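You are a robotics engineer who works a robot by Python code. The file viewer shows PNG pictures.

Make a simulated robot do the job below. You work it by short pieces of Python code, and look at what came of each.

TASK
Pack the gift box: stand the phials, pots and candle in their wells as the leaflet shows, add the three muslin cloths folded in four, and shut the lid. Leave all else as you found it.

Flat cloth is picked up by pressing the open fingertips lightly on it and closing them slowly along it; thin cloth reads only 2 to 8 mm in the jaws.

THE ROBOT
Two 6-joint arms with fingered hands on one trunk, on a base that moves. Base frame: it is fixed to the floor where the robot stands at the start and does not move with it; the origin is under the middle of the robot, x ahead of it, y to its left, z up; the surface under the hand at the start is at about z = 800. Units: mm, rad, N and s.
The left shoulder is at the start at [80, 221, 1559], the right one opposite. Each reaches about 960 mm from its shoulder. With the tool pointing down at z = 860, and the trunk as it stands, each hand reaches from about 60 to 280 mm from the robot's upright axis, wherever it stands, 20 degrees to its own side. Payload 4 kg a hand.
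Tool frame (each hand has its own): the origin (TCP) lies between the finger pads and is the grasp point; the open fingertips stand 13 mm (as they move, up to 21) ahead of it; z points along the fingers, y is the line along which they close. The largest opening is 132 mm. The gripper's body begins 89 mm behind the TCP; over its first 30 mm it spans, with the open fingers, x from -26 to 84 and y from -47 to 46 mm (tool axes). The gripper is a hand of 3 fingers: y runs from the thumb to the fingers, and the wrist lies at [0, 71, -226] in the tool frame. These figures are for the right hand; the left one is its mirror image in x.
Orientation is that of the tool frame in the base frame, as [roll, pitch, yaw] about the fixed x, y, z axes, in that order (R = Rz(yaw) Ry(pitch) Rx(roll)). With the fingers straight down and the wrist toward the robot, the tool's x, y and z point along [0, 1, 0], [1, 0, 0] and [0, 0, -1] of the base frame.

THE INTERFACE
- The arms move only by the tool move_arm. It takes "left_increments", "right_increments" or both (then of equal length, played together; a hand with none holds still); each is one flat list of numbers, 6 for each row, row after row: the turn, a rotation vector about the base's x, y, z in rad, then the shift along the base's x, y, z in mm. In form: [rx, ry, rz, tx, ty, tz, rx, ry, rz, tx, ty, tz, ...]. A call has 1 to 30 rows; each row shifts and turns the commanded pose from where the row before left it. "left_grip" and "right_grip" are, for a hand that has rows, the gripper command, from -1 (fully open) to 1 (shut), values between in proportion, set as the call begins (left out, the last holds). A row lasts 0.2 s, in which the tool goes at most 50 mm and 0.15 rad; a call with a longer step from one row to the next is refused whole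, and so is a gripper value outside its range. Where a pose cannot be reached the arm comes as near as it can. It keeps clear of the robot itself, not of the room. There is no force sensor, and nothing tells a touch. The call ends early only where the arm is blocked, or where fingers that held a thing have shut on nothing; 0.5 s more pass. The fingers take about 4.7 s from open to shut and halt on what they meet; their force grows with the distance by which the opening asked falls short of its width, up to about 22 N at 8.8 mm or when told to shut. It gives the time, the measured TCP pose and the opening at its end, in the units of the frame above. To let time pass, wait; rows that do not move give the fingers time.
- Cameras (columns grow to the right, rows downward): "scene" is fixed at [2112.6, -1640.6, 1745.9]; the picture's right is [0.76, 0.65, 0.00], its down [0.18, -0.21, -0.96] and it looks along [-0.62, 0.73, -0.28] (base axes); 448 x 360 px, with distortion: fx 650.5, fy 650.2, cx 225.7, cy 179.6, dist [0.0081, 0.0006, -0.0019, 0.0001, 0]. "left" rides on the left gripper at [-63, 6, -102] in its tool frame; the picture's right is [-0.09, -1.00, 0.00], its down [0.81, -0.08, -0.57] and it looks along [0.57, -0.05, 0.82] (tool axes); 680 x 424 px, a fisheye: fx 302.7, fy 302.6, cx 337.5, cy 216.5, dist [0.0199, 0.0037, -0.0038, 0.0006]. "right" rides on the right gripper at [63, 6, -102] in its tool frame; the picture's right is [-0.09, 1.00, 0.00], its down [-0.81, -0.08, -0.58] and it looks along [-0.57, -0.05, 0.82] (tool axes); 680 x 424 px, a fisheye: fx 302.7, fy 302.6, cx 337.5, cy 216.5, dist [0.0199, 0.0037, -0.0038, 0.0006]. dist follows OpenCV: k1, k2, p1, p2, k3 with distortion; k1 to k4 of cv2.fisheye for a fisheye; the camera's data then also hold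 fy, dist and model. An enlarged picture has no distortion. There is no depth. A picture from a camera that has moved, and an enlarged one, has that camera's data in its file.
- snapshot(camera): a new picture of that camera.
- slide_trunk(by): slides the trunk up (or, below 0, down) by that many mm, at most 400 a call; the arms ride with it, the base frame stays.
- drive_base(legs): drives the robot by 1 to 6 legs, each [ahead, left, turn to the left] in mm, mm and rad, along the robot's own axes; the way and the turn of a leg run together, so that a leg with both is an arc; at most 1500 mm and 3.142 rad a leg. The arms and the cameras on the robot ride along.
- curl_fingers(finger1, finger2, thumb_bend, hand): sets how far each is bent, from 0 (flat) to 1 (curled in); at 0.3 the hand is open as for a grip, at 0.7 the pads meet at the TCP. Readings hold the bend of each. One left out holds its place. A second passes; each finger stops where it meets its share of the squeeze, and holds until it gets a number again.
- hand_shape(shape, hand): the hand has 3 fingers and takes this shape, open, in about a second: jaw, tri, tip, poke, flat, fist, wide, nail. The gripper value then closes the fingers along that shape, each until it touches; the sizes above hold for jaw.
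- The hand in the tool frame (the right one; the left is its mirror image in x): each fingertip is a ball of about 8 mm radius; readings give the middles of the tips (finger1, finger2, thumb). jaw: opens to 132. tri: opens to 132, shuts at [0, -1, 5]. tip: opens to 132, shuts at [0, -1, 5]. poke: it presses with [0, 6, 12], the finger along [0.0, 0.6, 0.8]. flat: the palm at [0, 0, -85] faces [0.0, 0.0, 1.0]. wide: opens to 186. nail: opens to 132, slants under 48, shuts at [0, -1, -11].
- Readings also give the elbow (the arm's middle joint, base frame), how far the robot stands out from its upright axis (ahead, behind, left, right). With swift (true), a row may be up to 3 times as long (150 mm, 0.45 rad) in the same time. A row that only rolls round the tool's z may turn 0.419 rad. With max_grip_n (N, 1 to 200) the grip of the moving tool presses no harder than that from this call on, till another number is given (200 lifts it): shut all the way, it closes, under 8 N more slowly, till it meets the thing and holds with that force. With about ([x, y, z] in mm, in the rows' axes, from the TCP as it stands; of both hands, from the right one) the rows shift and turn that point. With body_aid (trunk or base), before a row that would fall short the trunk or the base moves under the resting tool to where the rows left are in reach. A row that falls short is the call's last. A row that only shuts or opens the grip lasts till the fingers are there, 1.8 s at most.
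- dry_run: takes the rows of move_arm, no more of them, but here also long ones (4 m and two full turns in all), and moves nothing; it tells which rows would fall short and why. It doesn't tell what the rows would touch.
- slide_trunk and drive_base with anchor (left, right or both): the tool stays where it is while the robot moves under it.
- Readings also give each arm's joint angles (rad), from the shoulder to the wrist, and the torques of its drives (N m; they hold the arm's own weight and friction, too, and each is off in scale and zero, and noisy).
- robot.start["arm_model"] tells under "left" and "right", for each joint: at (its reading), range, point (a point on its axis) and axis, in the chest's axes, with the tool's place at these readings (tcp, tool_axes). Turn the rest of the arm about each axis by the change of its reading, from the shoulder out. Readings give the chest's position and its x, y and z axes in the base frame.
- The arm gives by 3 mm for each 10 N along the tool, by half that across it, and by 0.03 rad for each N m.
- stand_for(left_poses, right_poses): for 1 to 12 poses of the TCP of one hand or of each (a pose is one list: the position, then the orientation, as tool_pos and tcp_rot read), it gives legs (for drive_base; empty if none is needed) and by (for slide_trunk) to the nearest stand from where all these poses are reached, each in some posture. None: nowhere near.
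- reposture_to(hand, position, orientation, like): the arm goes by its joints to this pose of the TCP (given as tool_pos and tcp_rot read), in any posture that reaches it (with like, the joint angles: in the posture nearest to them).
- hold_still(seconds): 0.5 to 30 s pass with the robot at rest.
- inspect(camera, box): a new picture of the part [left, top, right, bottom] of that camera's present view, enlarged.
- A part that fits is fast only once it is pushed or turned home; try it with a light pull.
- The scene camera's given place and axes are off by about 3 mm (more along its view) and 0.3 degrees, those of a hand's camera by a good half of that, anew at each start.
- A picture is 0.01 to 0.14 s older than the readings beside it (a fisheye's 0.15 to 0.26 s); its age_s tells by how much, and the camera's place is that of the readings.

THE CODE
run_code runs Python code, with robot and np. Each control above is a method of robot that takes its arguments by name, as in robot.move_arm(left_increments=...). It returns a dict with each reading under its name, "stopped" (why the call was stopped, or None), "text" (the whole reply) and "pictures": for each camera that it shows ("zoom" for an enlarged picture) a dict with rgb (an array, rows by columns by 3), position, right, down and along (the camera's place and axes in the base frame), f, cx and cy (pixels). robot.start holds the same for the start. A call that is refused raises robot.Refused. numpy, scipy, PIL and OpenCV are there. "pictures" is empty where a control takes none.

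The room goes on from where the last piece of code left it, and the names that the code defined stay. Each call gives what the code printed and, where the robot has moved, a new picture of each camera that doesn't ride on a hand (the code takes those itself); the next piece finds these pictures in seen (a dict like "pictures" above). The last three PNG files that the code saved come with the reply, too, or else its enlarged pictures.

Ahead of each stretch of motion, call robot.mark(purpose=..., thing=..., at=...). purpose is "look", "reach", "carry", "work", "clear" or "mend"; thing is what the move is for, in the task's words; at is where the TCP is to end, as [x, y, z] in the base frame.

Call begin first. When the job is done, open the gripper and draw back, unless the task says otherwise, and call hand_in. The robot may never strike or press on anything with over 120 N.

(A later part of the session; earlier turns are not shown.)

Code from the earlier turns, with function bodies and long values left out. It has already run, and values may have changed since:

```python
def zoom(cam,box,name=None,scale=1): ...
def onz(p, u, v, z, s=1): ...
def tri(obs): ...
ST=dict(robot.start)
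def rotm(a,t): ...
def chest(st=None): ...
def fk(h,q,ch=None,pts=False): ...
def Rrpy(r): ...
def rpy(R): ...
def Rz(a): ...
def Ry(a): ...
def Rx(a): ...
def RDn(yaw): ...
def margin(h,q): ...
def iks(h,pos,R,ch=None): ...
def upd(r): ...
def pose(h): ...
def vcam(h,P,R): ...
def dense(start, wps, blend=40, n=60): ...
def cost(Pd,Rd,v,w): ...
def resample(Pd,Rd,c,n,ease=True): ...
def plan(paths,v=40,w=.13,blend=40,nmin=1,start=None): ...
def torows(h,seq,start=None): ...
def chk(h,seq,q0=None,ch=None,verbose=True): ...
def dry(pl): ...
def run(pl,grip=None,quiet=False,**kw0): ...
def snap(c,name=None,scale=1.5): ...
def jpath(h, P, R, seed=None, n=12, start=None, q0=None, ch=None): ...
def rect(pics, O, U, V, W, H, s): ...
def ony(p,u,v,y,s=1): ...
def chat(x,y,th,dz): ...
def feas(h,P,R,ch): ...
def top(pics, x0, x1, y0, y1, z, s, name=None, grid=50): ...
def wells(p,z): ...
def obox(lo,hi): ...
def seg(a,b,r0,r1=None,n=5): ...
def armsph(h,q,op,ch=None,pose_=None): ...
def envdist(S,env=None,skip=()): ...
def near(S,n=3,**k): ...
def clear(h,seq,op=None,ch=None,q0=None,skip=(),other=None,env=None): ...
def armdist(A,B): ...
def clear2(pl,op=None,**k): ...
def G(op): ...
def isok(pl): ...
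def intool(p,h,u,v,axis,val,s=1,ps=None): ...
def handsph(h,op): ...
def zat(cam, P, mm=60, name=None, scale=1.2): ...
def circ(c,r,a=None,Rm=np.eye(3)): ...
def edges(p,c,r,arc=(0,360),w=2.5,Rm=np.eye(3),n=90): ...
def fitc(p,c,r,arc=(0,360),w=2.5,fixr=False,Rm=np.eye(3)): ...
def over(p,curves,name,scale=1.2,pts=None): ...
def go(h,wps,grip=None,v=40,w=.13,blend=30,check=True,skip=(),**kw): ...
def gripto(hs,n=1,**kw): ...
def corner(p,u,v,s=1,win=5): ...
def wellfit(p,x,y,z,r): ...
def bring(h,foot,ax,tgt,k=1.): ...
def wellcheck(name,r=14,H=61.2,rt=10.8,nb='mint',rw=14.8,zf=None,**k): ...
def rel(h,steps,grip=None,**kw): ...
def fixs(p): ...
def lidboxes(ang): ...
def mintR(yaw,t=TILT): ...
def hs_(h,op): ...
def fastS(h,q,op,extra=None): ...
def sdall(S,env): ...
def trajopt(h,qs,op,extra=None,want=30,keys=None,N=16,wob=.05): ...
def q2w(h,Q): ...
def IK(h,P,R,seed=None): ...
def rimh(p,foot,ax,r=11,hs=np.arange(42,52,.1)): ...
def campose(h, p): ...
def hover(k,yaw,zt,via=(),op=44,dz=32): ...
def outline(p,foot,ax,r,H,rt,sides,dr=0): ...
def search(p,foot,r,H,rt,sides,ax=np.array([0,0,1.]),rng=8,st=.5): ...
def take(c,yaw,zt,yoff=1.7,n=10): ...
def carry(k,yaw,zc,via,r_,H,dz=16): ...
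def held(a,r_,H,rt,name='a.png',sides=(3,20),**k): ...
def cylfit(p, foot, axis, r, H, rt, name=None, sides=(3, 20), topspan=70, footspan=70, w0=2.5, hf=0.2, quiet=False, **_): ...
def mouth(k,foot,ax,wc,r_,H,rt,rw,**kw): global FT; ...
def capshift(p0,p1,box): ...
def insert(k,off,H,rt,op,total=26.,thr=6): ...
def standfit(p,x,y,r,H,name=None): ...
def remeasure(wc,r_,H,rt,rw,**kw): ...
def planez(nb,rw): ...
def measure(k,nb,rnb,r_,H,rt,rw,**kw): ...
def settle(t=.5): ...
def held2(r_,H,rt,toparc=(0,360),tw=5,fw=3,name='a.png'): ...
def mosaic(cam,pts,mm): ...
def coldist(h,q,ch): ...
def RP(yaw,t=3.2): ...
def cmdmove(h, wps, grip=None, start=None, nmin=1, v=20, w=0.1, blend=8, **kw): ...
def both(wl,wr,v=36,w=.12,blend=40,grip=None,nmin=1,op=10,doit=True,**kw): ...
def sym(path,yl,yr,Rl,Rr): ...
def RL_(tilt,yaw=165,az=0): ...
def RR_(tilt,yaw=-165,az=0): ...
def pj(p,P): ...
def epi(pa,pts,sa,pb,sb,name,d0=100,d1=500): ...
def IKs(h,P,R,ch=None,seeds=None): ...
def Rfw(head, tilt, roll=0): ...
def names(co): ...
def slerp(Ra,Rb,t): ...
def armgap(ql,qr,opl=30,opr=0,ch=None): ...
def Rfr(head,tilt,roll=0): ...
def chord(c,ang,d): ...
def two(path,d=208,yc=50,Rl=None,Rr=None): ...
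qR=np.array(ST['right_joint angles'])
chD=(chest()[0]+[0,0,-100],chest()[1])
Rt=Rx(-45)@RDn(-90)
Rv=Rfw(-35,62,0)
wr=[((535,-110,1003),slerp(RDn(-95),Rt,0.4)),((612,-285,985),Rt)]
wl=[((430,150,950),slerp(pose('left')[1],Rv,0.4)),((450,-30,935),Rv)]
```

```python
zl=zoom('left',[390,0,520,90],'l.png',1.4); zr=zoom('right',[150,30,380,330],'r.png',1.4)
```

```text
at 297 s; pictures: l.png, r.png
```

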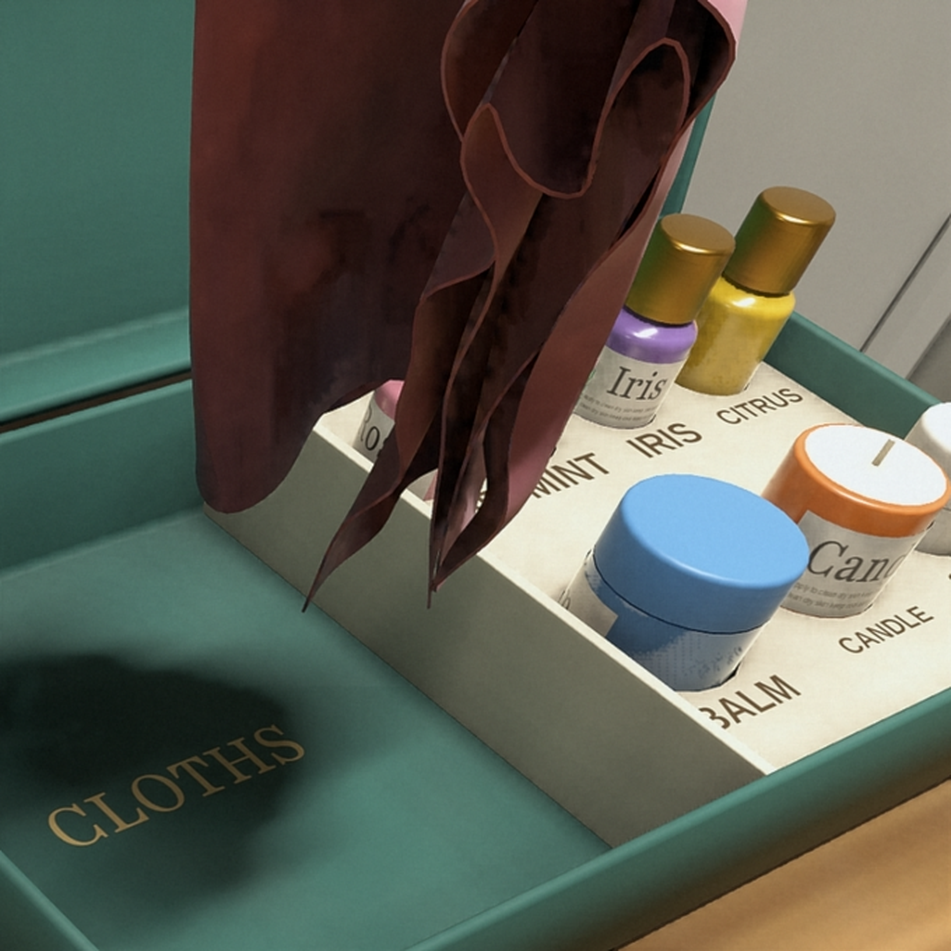

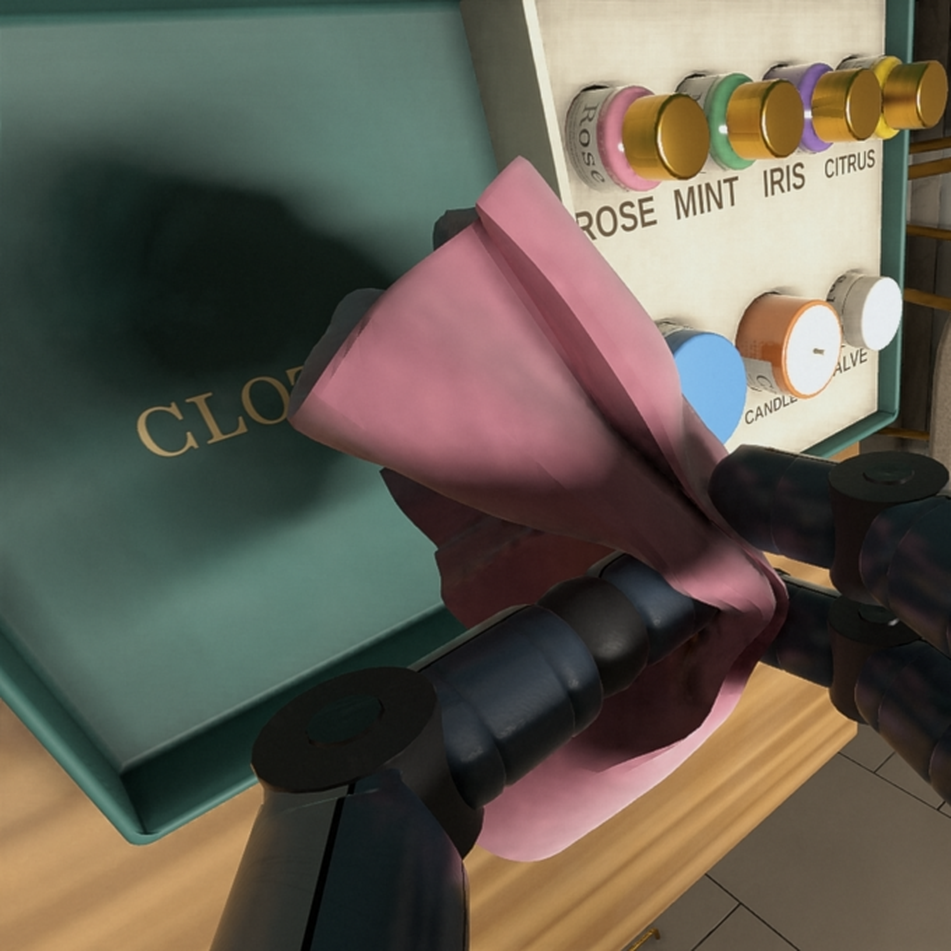

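```python
Rt=Rx(14)@RDn(-90)
go('right',[((612,-240,975),Rx(-15)@RDn(-90)),((612,-200,958),Rt)],v=20)
settle(0.8); print(ST['right_opening'])
zl=zoom('left',[310,0,500,130],'l.png',1.4); r2=snap('right','r.png')
```

```text
right rows 9 min margin 0.27 max joint step 0.13 bad [] q_end [ 0.13  0.5   1.09  0.94 -1.69  1.51]
   clearance [('leaflet', (58.9, 'row0', 's47')), ('shelf', (59.1, 'row0', 's47')), ('lid front', (80.1, 'row8', 's44')), ('lid l', (82.3, 'row0', 's46'))]
right t 298.9 at [ 612.1 -200.8  958.4] err [ 0.1 -0.8  0.4] rot err 0.004 open 5.3 q [ 0.13  0.49  1.12  0.94 -1.7   1.52]
5.3
at 300 s; pictures: scene, l.png, r.png
```

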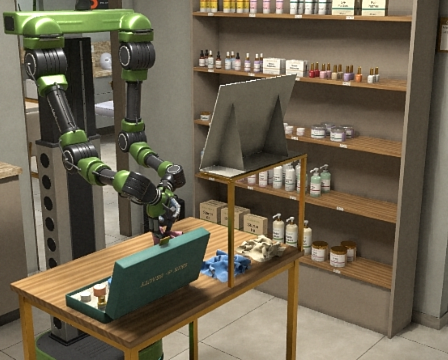

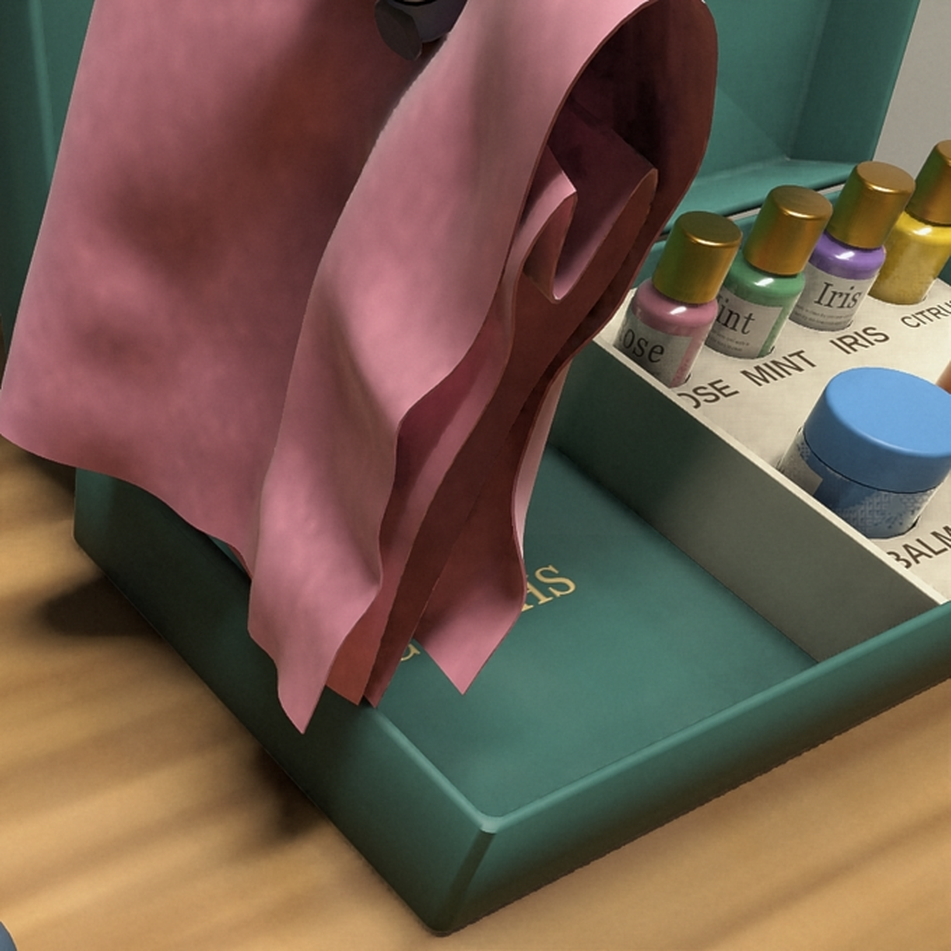

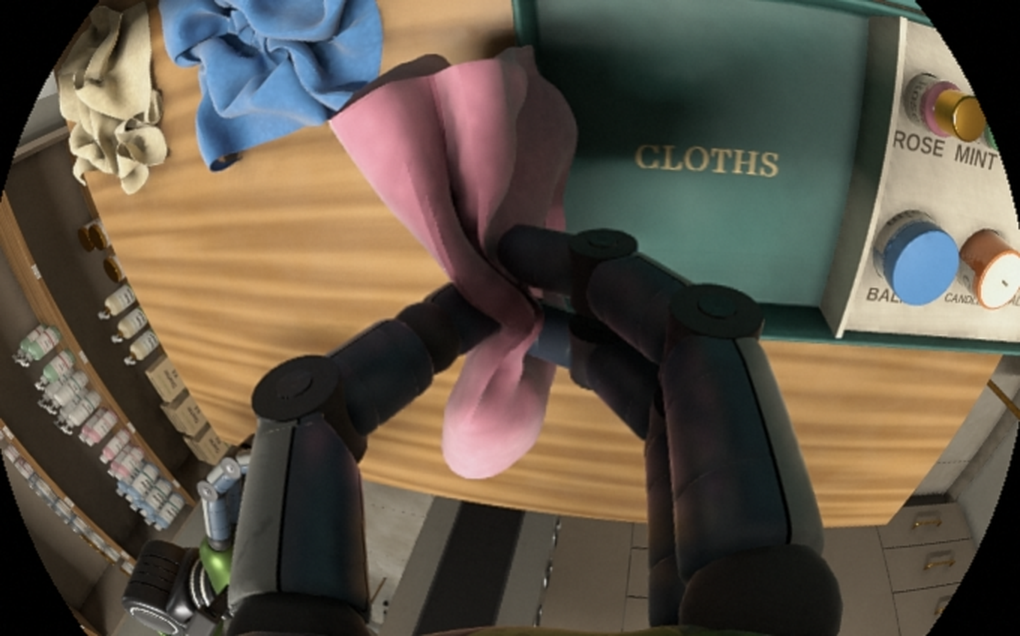

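```python
Re=Rx(20)@RDn(-90)
go('right',[((614,-238,934),Rt),((615,-278,904),Re),((616,-308,874),Re),((616,-333,852),Re)],v=14)
settle(0.8); print(ST['right_opening'])
zl=zoom('left',[320,0,560,150],'l.png',1.4); r2=snap('right','r.png')
```

```text
right rows 14 min margin 0.20 max joint step 0.27 bad [(9, 8, 0.01), (10, 18, 0.01), (11, 26, 0.02), (12, 33, 0.02), (13, 37, 0.03)] q_end [ 0.39  0.71  0.43  0.91 -1.65  1.  ]
   clearance [('balm_in', (4.0, 'row13', 's13')), ('rose', (15.0, 'row13', 's5')), ('insert', (18.4, 'row13', 's1')), ('mint', (30.2, 'row13', 's5'))]
right t 302.8 at [ 615.9 -295.3  886.7] err [-0.1 37.7 34.7] rot err 0.003 open 5.3 q [ 0.33  0.85  0.19  0.96 -1.57  0.95]
5.3
at 304 s; pictures: scene, l.png, r.png
```

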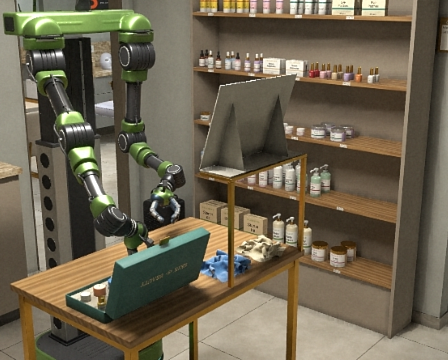

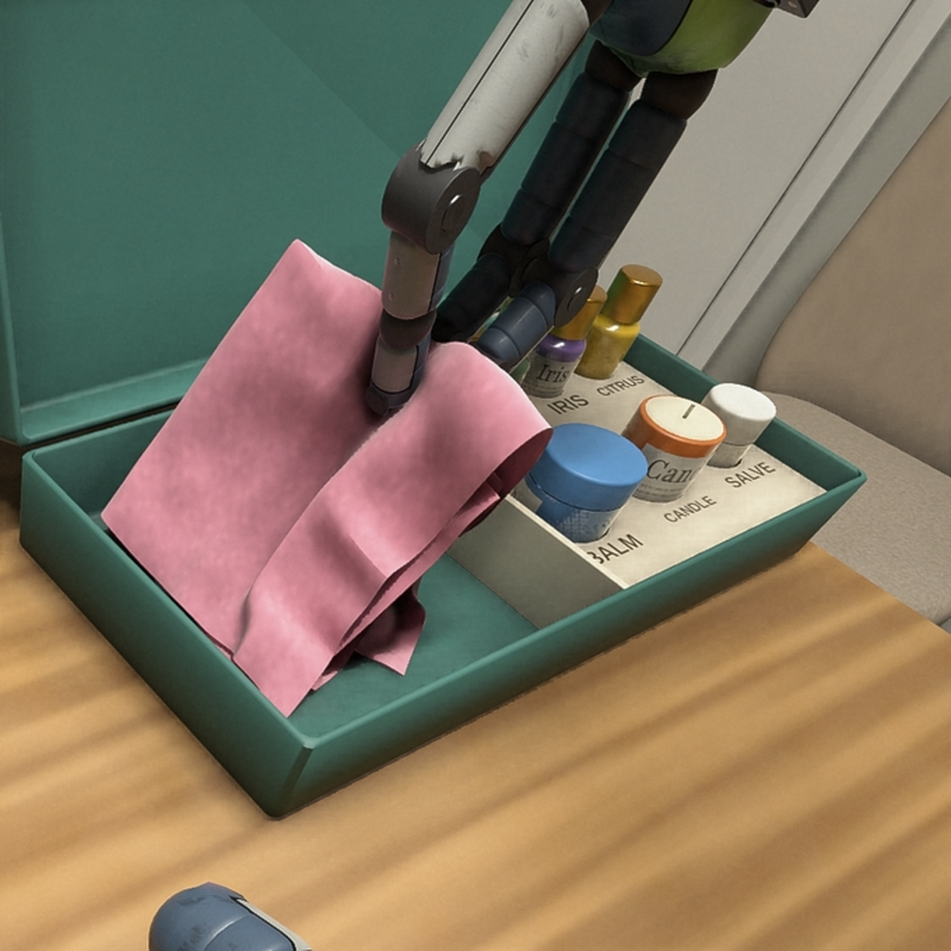

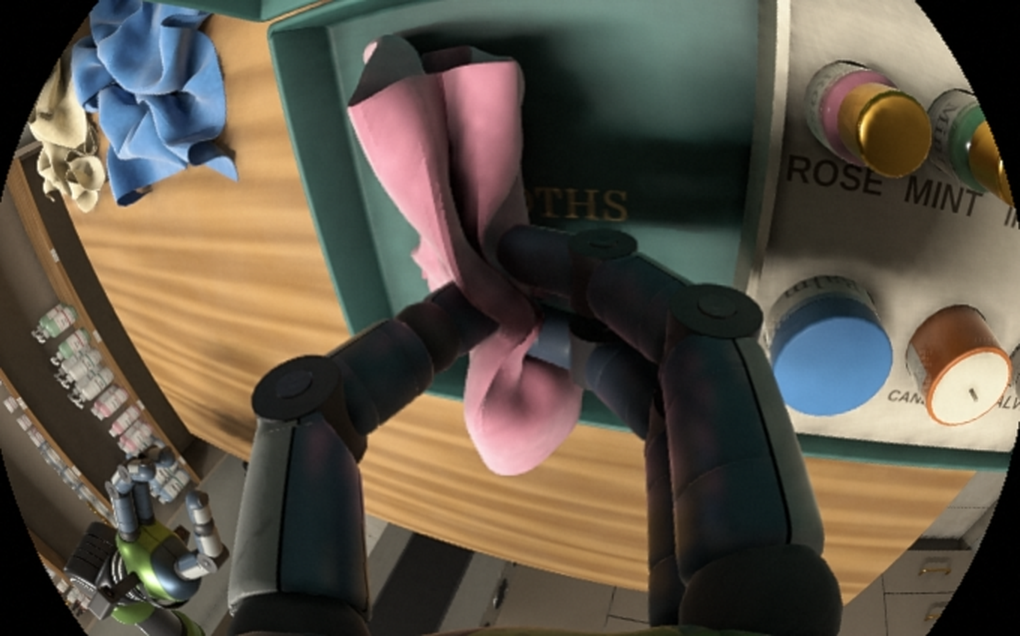

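```python
upd(robot.slide_trunk(by=-45,anchor='both')); print(ST['stopped'],pose('left')[0],pose('right')[0],ST['chest position'])
print(onz(r2,415,255,807,1.5),onz(r2,368,45,812,1.5), onz(zl,288,716,807,1.4), onz(zl,404,674,807,1.4))
Re=Rx(20)@RDn(-90)
pl=plan({'right':[((619,-313,870),Re),((621,-326,851),Re)]},v=10)
print(clear2(pl,op=6)); print(clear2(plan({'right':[((621,-326,851),Re),((621,-330,870),Re)]},v=10),op=30))
```

```text
None [449.4 -30.5 934. ] [ 615.6 -295.8  886.3] [-13.7, -28.0, 1493.2]
[ 582.16 -211.88  807.  ] [ 687.57 -211.33  812.  ] [ 552.85 -222.44  807.  ] [ 548.04 -284.95  807.  ]
right rows 6 min margin 0.25 max joint step 0.27 bad [(0, 4, 0.0), (1, 11, 0.02), (2, 18, 0.01), (3, 25, 0.02), (4, 31, 0.02), (5, 34, 0.02)] q_end [ 0.37  0.72  0.43  0.92 -1.65  1.02]
   clearance [('balm_in', (8.0, 'row5', 's13')), ('rose', (10.0, 'row5', 's5')), ('insert', (21.6, 'row5', 's1')), ('mint', (33.0, 'row5', 's5'))]
   between arms 263
None
right rows 7 min margin 0.26 max joint step 0.27 bad [(0, 4, 0.0), (1, 12, 0.01), (2, 19, 0.01), (3, 25, 0.02), (4, 31, 0.02), (5, 27, 0.02)] q_end [ 0.38  0.74  0.43  0.92 -1.67  1.03]
   clearance [('balm_in', (8.9, 'row4', 's12')), ('rose', (11.1, 'row4', 's3')), ('insert', (18.4, 'row4', 's0')), ('mint', (30.6, 'row4', 's5'))]
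   between arms 260
None
at 305 s; pictures: scene
```

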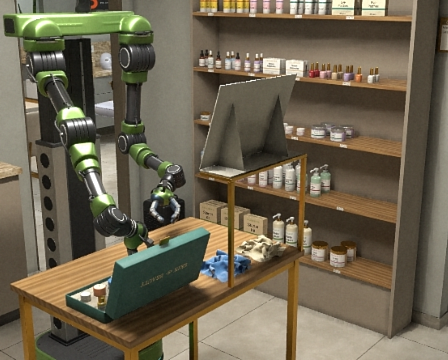

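```python
print(ST['text'][:1500]); print(ST['trunk travel left (down, up)'],ST['right_joint angles'])
```

```text
t: 0.0
left_tool_pos: [568.5, 399.3, 941.6]
left_tcp_rot: [-3.14, 0.0, 1.571]
left_opening: 131.9
left_shape: jaw
left_bend: [0.3, 0.3, 0.3]
left_fingertips: [[-11.9, 73.7, 4.4], [11.5, 73.6, 5.8], [0.0, -74.5, 4.2]]
left_joint angles: [0.311, 0.658, 0.0, 0.679, -0.216, -2.0, -0.332]
left_joint torques: [-0.2, 17.88, 0.29, 5.92, 0.01, -0.68, 0.05]
left_elbow: [327.0, 300.0, 1286.0]
right_tool_pos: [600.9, -221.3, 942.7]
right_tcp_rot: [-3.142, 0.0, 1.567]
right_opening: 131.9
right_shape: jaw
right_bend: [0.3, 0.3, 0.3]
right_fingertips: [[12.8, 73.7, 4.9], [-12.0, 74.1, 5.2], [1.5, -75.1, 3.7]]
right_joint angles: [0.002, 0.679, 0.0, 0.644, 0.0, -2.018, 0.002]
right_joint torques: [2.1, 22.87, -2.74, 9.01, 0.29, -0.52, 0.34]
right_elbow: [345.0, -221.0, 1291.0]
trunk travel left (down, up): [-812.0, 28.0]
robot x, y, heading: [-2.7, 1.7, 0.001]
stands out: [730.0, 290.0, 450.0, 290.0]
chest position: [5.4, 0.7, 1559.2]
chest axes: [[1.0, 0.0, -0.0035], [0.0, 1.0, -0.0005], [0.0035, 0.0005, 1.0]]
[-745.0, 95.0] [0.332, 0.941, 0.0, 0.017, 0.96, -1.518, 0.885]
at 305 s; pictures: none, as the robot has not moved
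```

```python
rr=robot.dry_run(right_increments=[0,0,0,1,-14,0, 0,0,0,1,-14,0]); print(rr['text'])
rr=robot.slide_trunk(by=-34); upd(rr); print(rr['stopped'],pose('right')[0],ST['right_joint angles'],ST['chest position'])
```

```text
right hand would fall short: row 2 (row 2: the arm is stretched; short by 15.0 mm and 0.0 rad; the last pose is in reach with the trunk moved by -150.0 mm; with body_aid the robot looks for a place from which the rows are in reach)
right fingertips at the last pose, as now bent (base frame): [[629.0, -327.0, 882.0], [605.0, -327.0, 881.0], [617.0, -316.0, 889.0]]
None [ 615.5 -296.1  852.6] [0.333, 0.937, 0.0, 0.028, 0.96, -1.524, 0.89] [-14.1, -27.9, 1459.1]
at 306 s; pictures: scene
```

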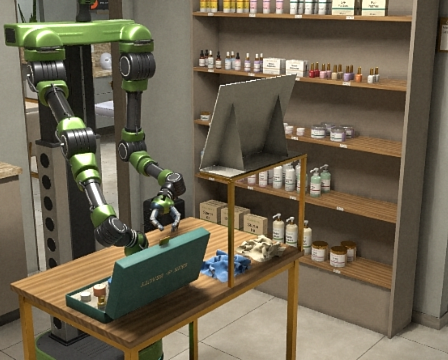

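```python
qR=np.array(ST['right_joint angles'])
for j4 in (0.03,0.1,0.2,0.3,0.4,0.5,0.7):
    q=qR.copy(); q[3]=j4; P,R=fk('right',q)[:2]; w=P+R@np.array([0,71,-226.]); sh=chest()[0]+[74.5,-220,0.5]
    print(j4,round(np.linalg.norm(w-sh),1))
zl=zoom('left',[320,0,560,150],'l.png',1.4); r2=snap('right','r.png')
```

```text
0.03 718.5
0.1 720.4
0.2 721.4
0.3 720.7
0.4 718.2
0.5 713.9
0.7 699.9
at 306 s; pictures: l.png, r.png
```

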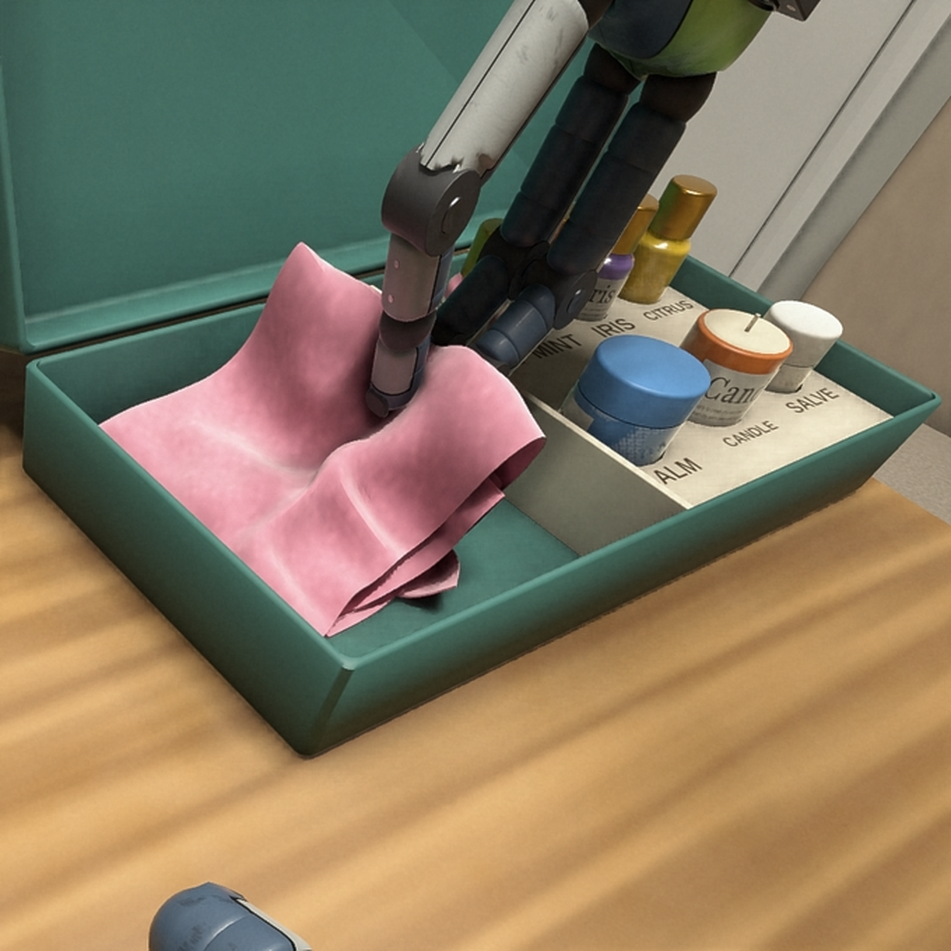

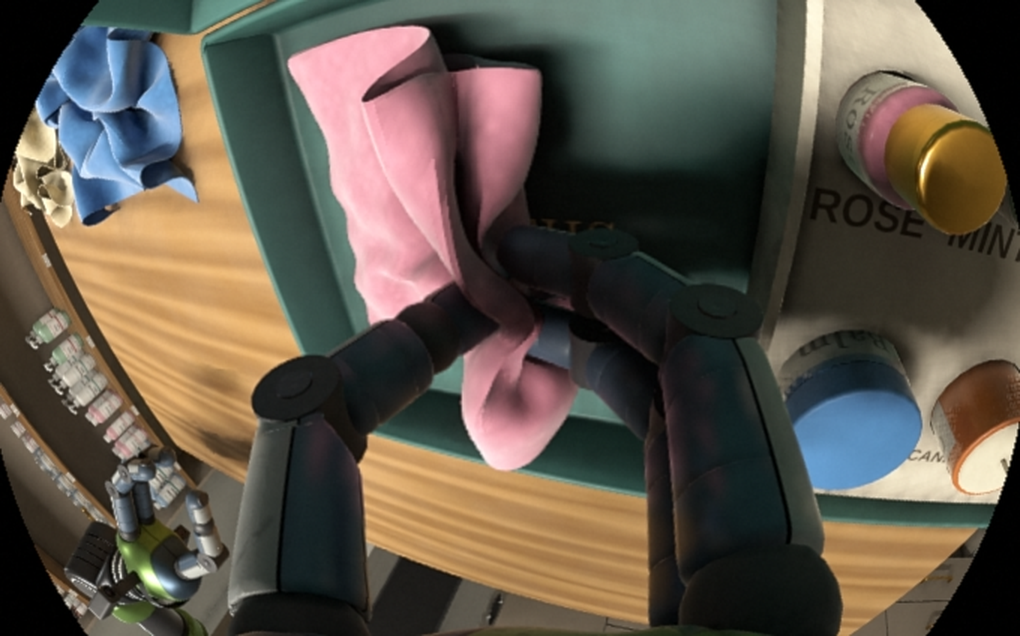

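```python
zl=zoom('left',[395,55,480,125],'l.png',1.4)
print(robot.dry_run(right_increments=[0,0,0,0,8,12]*6)['text'])
```

```text
right hand would fall short: row 1, 2, 3, 4, 5, 6 (row 1: joint 3 at its end (1 is at the shoulder); short by 12.0 mm and 0.0 rad; another posture of the arm reaches the last pose; with body_aid the robot looks for a place from which the rows are in reach)
right fingertips at the last pose, as now bent (base frame): [[627.0, -251.0, 920.0], [603.0, -251.0, 919.0], [615.0, -240.0, 927.0]]
at 306 s; pictures: scene, l.png
```

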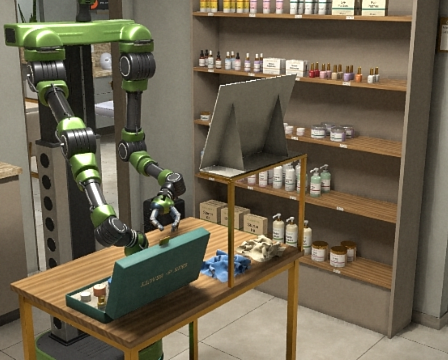

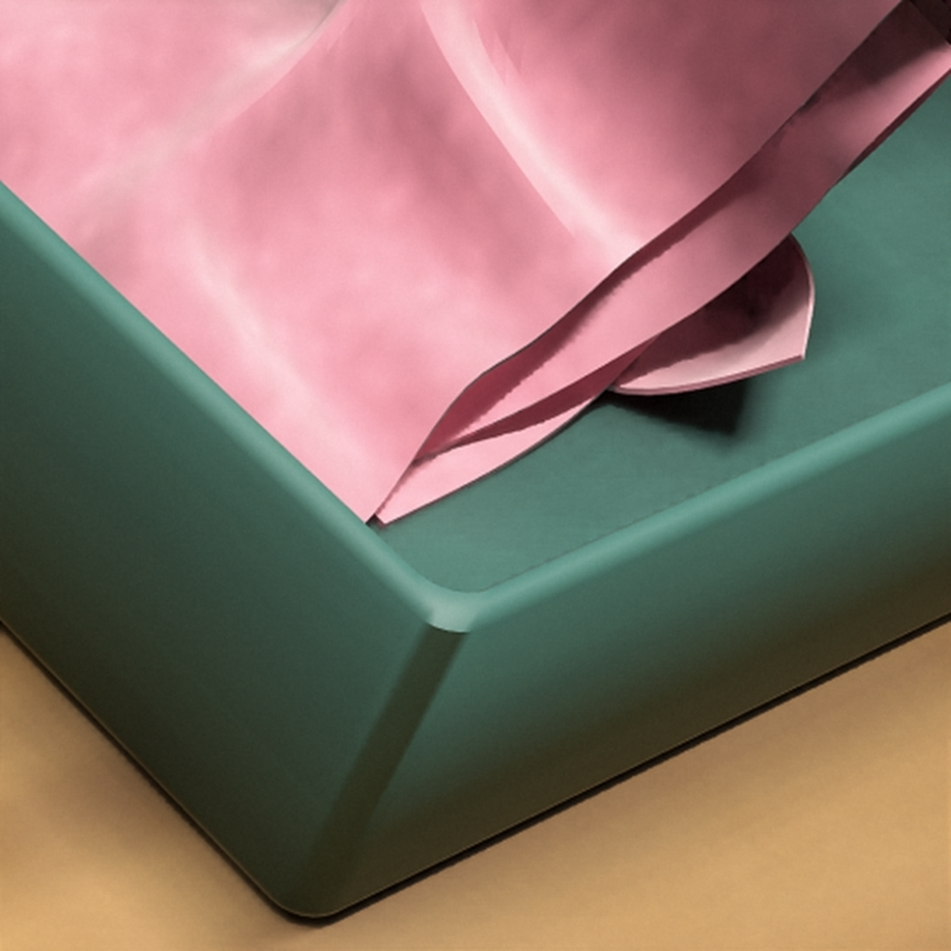

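```python
for first in ([0,0,0,0,-8,0],[0,0,0,0,-12,0],[0,0,0,0,-16,0],[0,0,0,5,-4,0]):
    print(first,robot.dry_run(right_increments=first+[0,0,0,0,8,12]*6)['text'][:260])
```

```text
[0, 0, 0, 0, -8, 0] every row is in reach
right fingertips at the last pose, as now bent (base frame): [[627.0, -259.0, 920.0], [603.0, -259.0, 919.0], [615.0, -248.0, 927.0]]
[0, 0, 0, 0, -12, 0] every row is in reach
right fingertips at the last pose, as now bent (base frame): [[627.0, -263.0, 920.0], [603.0, -263.0, 919.0], [615.0, -252.0, 927.0]]
[0, 0, 0, 0, -16, 0] every row is in reach
right fingertips at the last pose, as now bent (base frame): [[627.0, -267.0, 920.0], [603.0, -267.0, 919.0], [615.0, -256.0, 927.0]]
[0, 0, 0, 5, -4, 0] every row is in reach
right fingertips at the last pose, as now bent (base frame): [[632.0, -255.0, 920.0], [608.0, -255.0, 919.0], [620.0, -244.0, 927.0]]
at 306 s; pictures: scene
```

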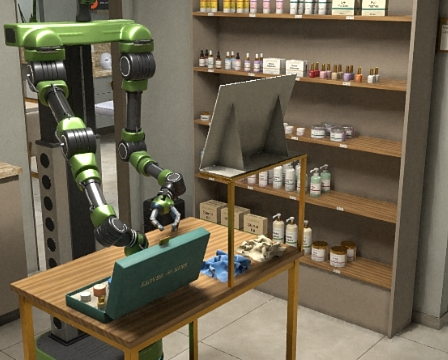

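```python
robot.mark(purpose='mend',thing='pink muslin cloth (corner folded under)',at=[614,-255,930])
rr=robot.move_arm(right_increments=[0,0,0,0,-12,0]+[0,0,0,0,4,8]+[0,0,0,0,10,17]*4); upd(rr)
print(rr['stopped'],pose('right')[0],ST['right_joint angles'],ST['right_opening'],ST['chest position'])
```

```text
None [ 614.6 -263.2  929.3] [0.279, 0.56, 0.0, 0.998, 1.028, -1.81, 1.417] 5.3 [-14.2, -27.5, 1458.0]
at 308 s; pictures: scene
```

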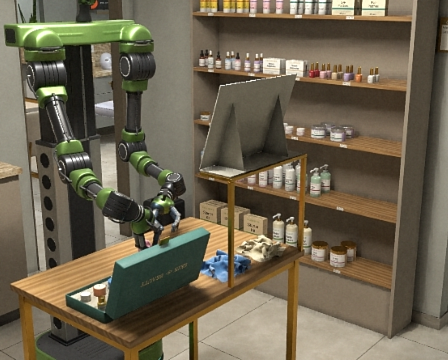

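```python
def reach(h,P,R,ch,seed):
    o=IKs(h,P,R,ch=ch,seeds=[seed])
    if not o: return ' -- '
    q=o[0]; return '%.2f/J4 %.2f'%(margin(h,q),q[3])
qR=list(ST['right_joint angles']); qL=list(ST['left_joint angles'])
for dx,dz in [(0,-40),(0,-60),(40,0),(60,0),(60,20)]:
    ch=(chest()[0]+[dx,0,dz],chest()[1])
    print(dx,dz,[reach('right',P,Rx(t)@RDn(-90),ch,qR) for P,t in [((614,-263,929),20),((612,-215,985),8),((612,-160,950),8),((615,-278,904),20),((620,-328,851),20),((620,-345,880),20)]], reach('left',*pose('left'),ch,qL))
zl=zoom('left',[320,0,560,150],'l.png',1.2)
```

```text
0 -40 ['0.15/J4 1.11', '0.11/J4 1.40', '0.24/J4 1.35', '0.17/J4 1.00', '0.27/J4 0.53', '0.18/J4 0.67'] 0.72/J4 1.85
0 -60 ['0.12/J4 1.16', '0.08/J4 1.43', '0.20/J4 1.39', '0.14/J4 1.06', '0.21/J4 0.68', '0.14/J4 0.77'] 0.65/J4 1.91
40 0 ['0.15/J4 1.19', '0.13/J4 1.49', '0.26/J4 1.43', '0.17/J4 1.07', '0.26/J4 0.65', '0.17/J4 0.77'] 0.77/J4 1.79
60 0 ['0.12/J4 1.28', '0.11/J4 1.57', '0.25/J4 1.51', '0.14/J4 1.17', '0.21/J4 0.81', '0.13/J4 0.91'] 0.73/J4 1.82
60 20 ['0.15/J4 1.22', '0.14/J4 1.53', '0.28/J4 1.47', '0.18/J4 1.10', '0.26/J4 0.68', '0.17/J4 0.80'] 0.75/J4 1.75
at 309 s; pictures: l.png
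```

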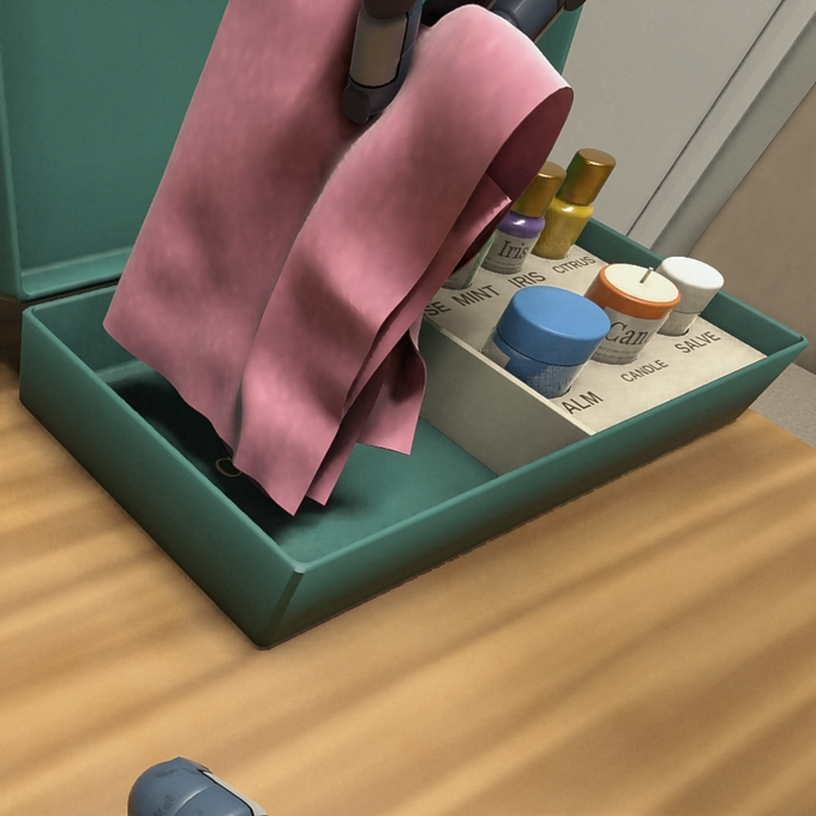

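```python
rr=robot.slide_trunk(by=-50,anchor='both') if False else None
Rs=Rx(4)@RDn(-90)
pl=plan({'right':[((613,-240,975),Rx(10)@RDn(-90)),((612,-175,978),Rs),((610,-145,955),Rs)]},v=22,blend=20)
clear2(pl,op=6); print(isok(pl))
run(pl)
rr=robot.slide_trunk(by=-22); upd(rr)
rr=robot.slide_trunk(by=-30,anchor='right'); upd(rr); print(rr['stopped'],pose('right')[0],pose('left')[0],ST['chest position'])
settle(0.6)
zl=zoom('left',[290,0,490,150],'l.png',1.4); r2=snap('right','r.png')
```

```text
right rows 8 min margin 0.18 max joint step 0.13 bad [] q_end [-0.03  0.48  1.29  0.77 -1.69  1.73]
   clearance [('shelf', (64.8, 'row5', 's46')), ('lid front', (68.4, 'row0', 's44')), ('leaflet', (77.5, 'row5', 's46')), ('tab', (82.7, 'row0', 's45'))]
   between arms 167
True
right t 311.4 at [ 610.5 -144.8  954.9] err [ 0.5  0.2 -0.1] rot err 0.006 open 5.3 q [-0.03  0.47  1.31  0.78 -1.7   1.74]
None [ 610.5 -144.6  932.7] [449.7 -30.  848. ] [-14.2, -27.1, 1406.1]
at 315 s; pictures: scene, l.png, r.png
```

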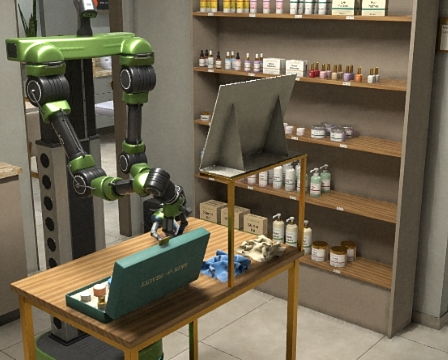

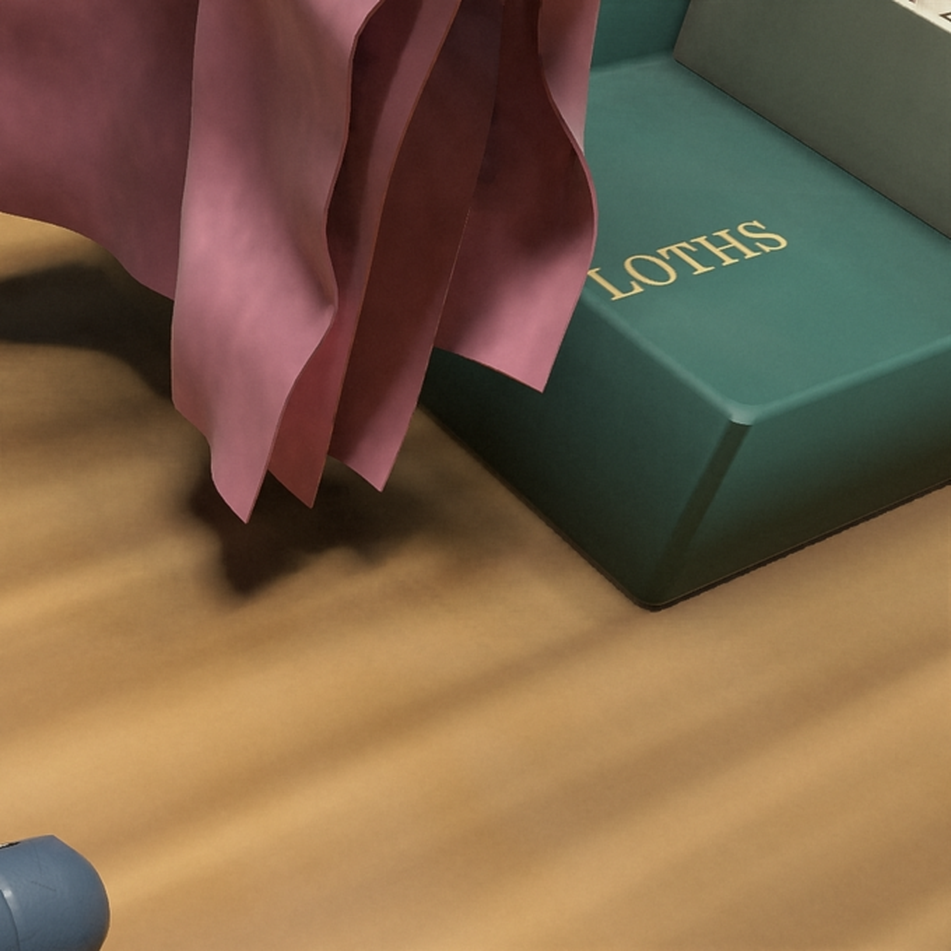

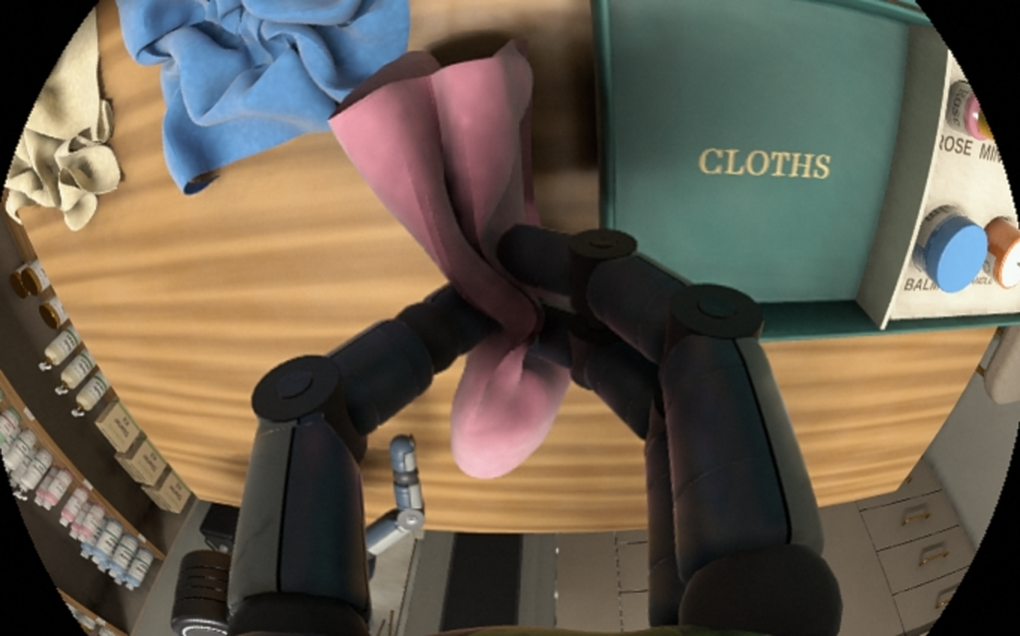

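```python
robot.mark(purpose='carry',thing='pink muslin cloth, folded in four',at=[621,-328,851])
Re=Rx(20)@RDn(-90); PL,RLn=pose('left')
wr=[((611,-185,925),Rx(10)@RDn(-90)),((614,-235,890),Re),((618,-285,864),Re),((621,-328,851),Re)]
wl=[(PL+[0,0,12*k],RLn) for k in (1,2,3,4)]
pl=plan({'right':wr,'left':wl},v=13,blend=25)
clear2(pl,op=6); ok=isok(pl); print(ok)
if ok:
    run(pl); settle(0.6)
    zl=zoom('left',[320,0,560,150],'l.png',1.4); r2=snap('right','r.png')
```

```text
left rows 17 min margin 0.69 max joint step 0.01 bad [] q_end [-0.19 -0.29  1.87  1.17 -1.21  0.49]
   clearance [('table', (28.6, 'row0', 's0')), ('box f', (152.9, 'row0', 's20')), ('box l', (152.9, 'row0', 's20')), ('box b', (282.3, 'row0', 's10'))]
right rows 17 min margin 0.22 max joint step 0.07 bad [] q_end [ 0.38  0.73  0.61  0.96 -1.77  1.18]
   clearance [('balm_in', (6.9, 'row16', 's13')), ('rose', (10.0, 'row16', 's5')), ('insert', (20.3, 'row16', 's1')), ('mint', (31.2, 'row16', 's5'))]
   between arms 181
True
right t 319.7 at [ 621.3 -327.9  851.2] err [0.3 0.1 0.2] rot err 0.009 open 5.3 q [ 0.38  0.7   0.68  0.96 -1.79  1.2 ]
left t 319.7 at [449.9 -30.5 895.8] err [ 0.2 -0.5  0.1] rot err 0.000 open 27.2 q [-0.19 -0.3   1.89  1.17 -1.21  0.49]
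at 320 s; pictures: scene, l.png, r.png
```

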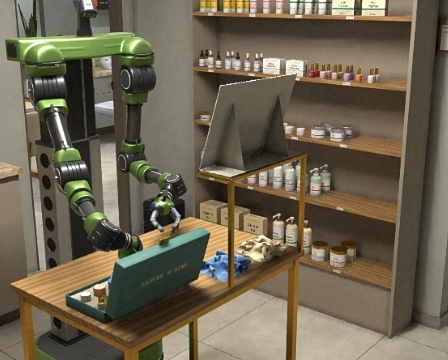

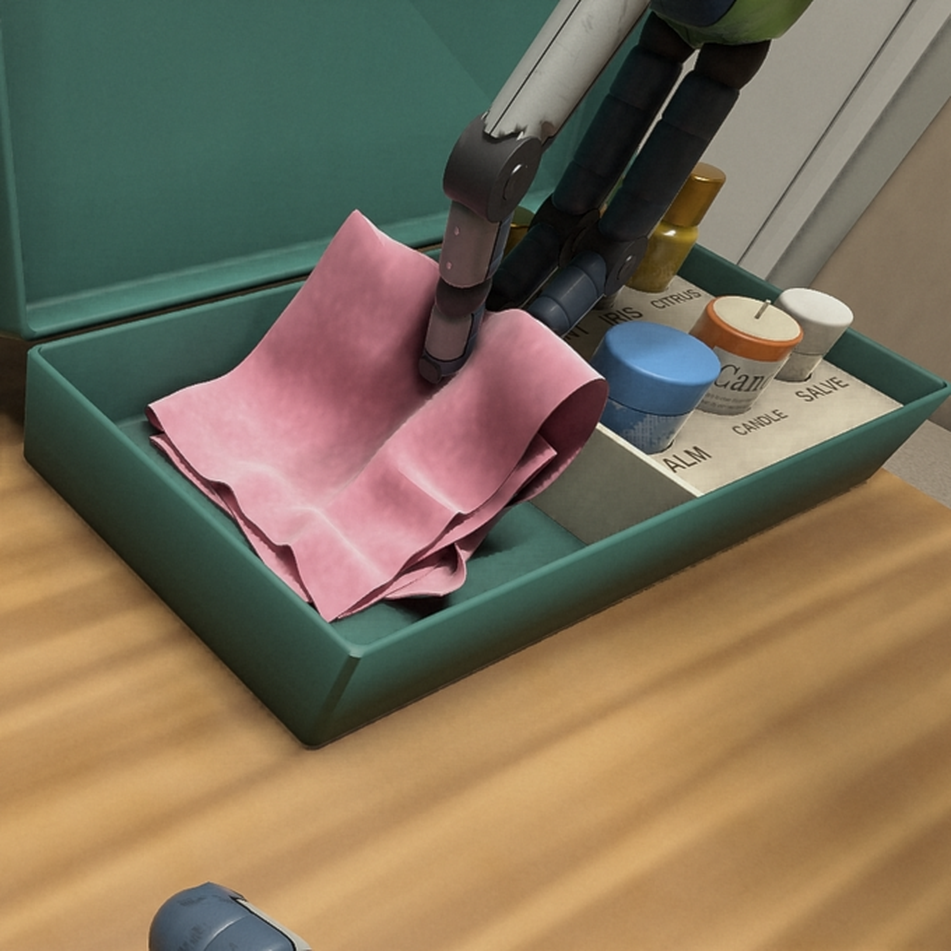

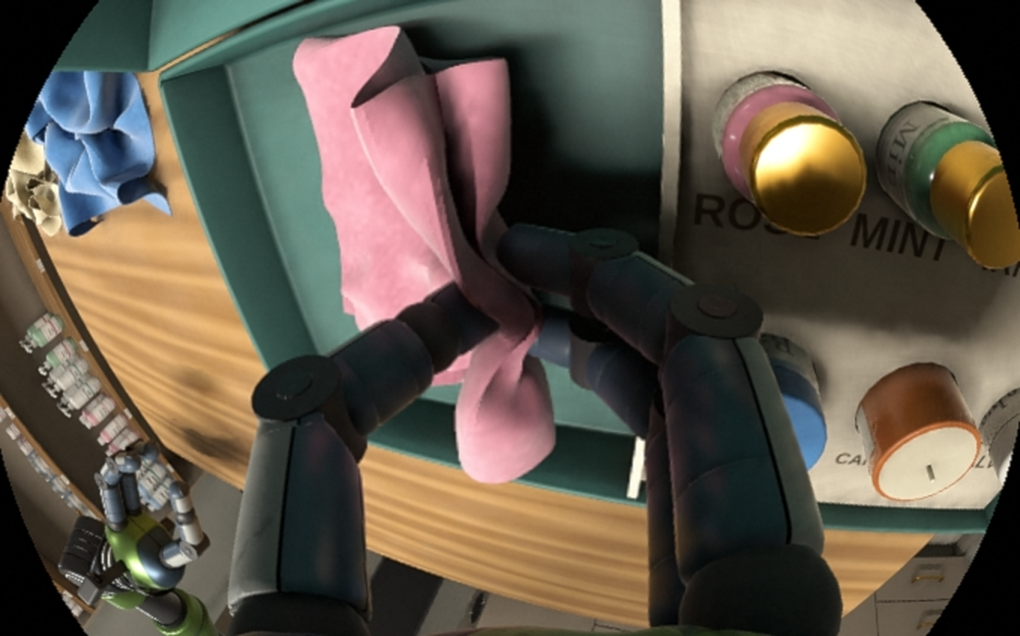

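```python
print('far corner',tri([(zl,147,410,1.4),(r2,298,45,1.5)]))
print('near corner',onz(zl,328,621,809,1.4),'bottom layer',onz(zl,385,598,807,1.4),onz(zl,463,585,815,1.4))
print('edge',[np.round(onz(r2,u,v,812,1.5)) for u,v in [(322,180),(342,280),(345,312)]])
print('ridge far',tri([(zl,357,210,1.4),(r2,352,104,1.5)]),'near',tri([(zl,607,385,1.4),(r2,505,483,1.5)]))
zl2=zoom('left',[395,55,480,125],'l.png',1.2)
```

```text
far corner (array([ 696.46, -240.62,  812.38]), [2.0, 2.0])
near corner [ 557.35 -227.03  809.  ] bottom layer [ 558.72 -258.92  807.  ] [ 544.04 -281.09  815.  ]
edge [array([ 643., -235.,  812.]), array([ 596., -231.,  812.]), array([ 578., -226.,  812.])]
ridge far (array([ 676.67, -310.65,  875.06]), [1.7, 1.7]) near (array([ 557.58, -325.25,  866.58]), [0.5, 0.5])
at 320 s; pictures: l.png
```

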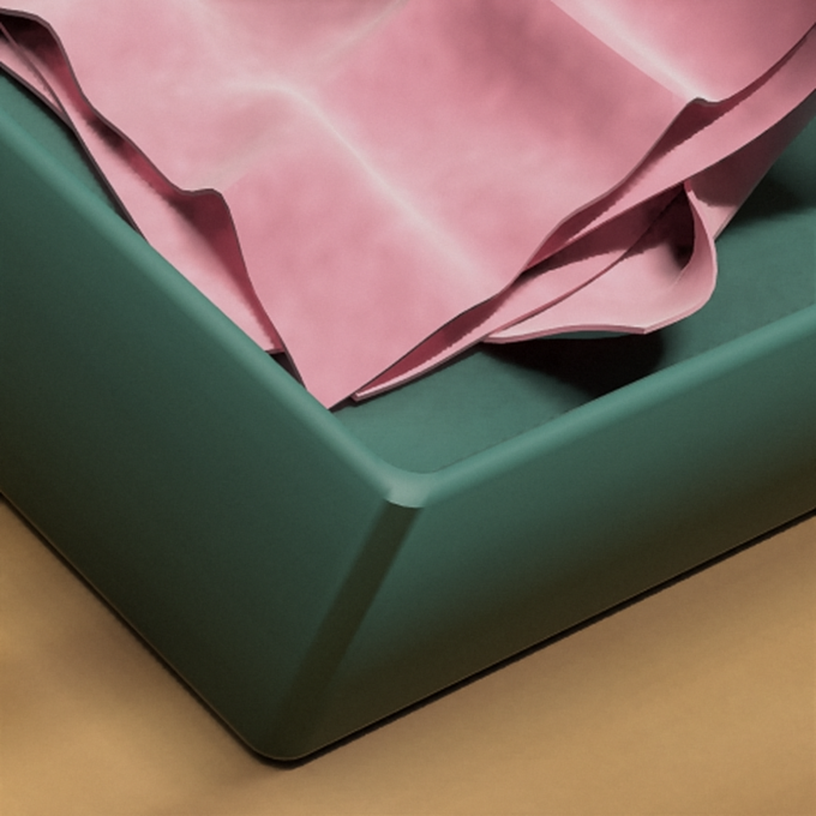

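```python
robot.mark(purpose='clear',thing='pink muslin cloth',at=[605,-320,940])
gripto({'right':G(24)},1)
pl=plan({'right':[((621,-337,866),Re),((620,-342,890),Rx(14)@RDn(-90)),((605,-315,945),Rx(5)@RDn(-90))]},v=14,blend=10)
clear2(pl,op=26); ok=isok(pl); print(ok)
if ok:
    run(pl); settle(0.8)
    zl=zoom('left',[320,0,560,150],'l.png',1.4); r2=snap('right','r.png')
```

```text
right t 321.2 opening 22.4 tips [[12.1, 19.6, 6.5], [-11.3, 20.5, 4.7], [0.2, -21.3, 5.0]] at [621.1, -327.7, 851.2] None
right rows 9 min margin 0.04 max joint step 0.13 bad [] q_end [ 0.28  0.55  1.3   0.83 -1.96  1.58]
   clearance [('balm_in', (6.4, 'row0', 's12')), ('rose', (10.9, 'row0', 's3')), ('insert', (16.2, 'row0', 's10')), ('mint', (27.1, 'row0', 's5'))]
   between arms 241
True
right t 323.7 at [ 605.  -314.8  945.4] err [0.  0.2 0.4] rot err 0.008 open 22.6 q [ 0.28  0.53  1.33  0.83 -1.97  1.59]
at 324 s; pictures: scene, l.png, r.png
```

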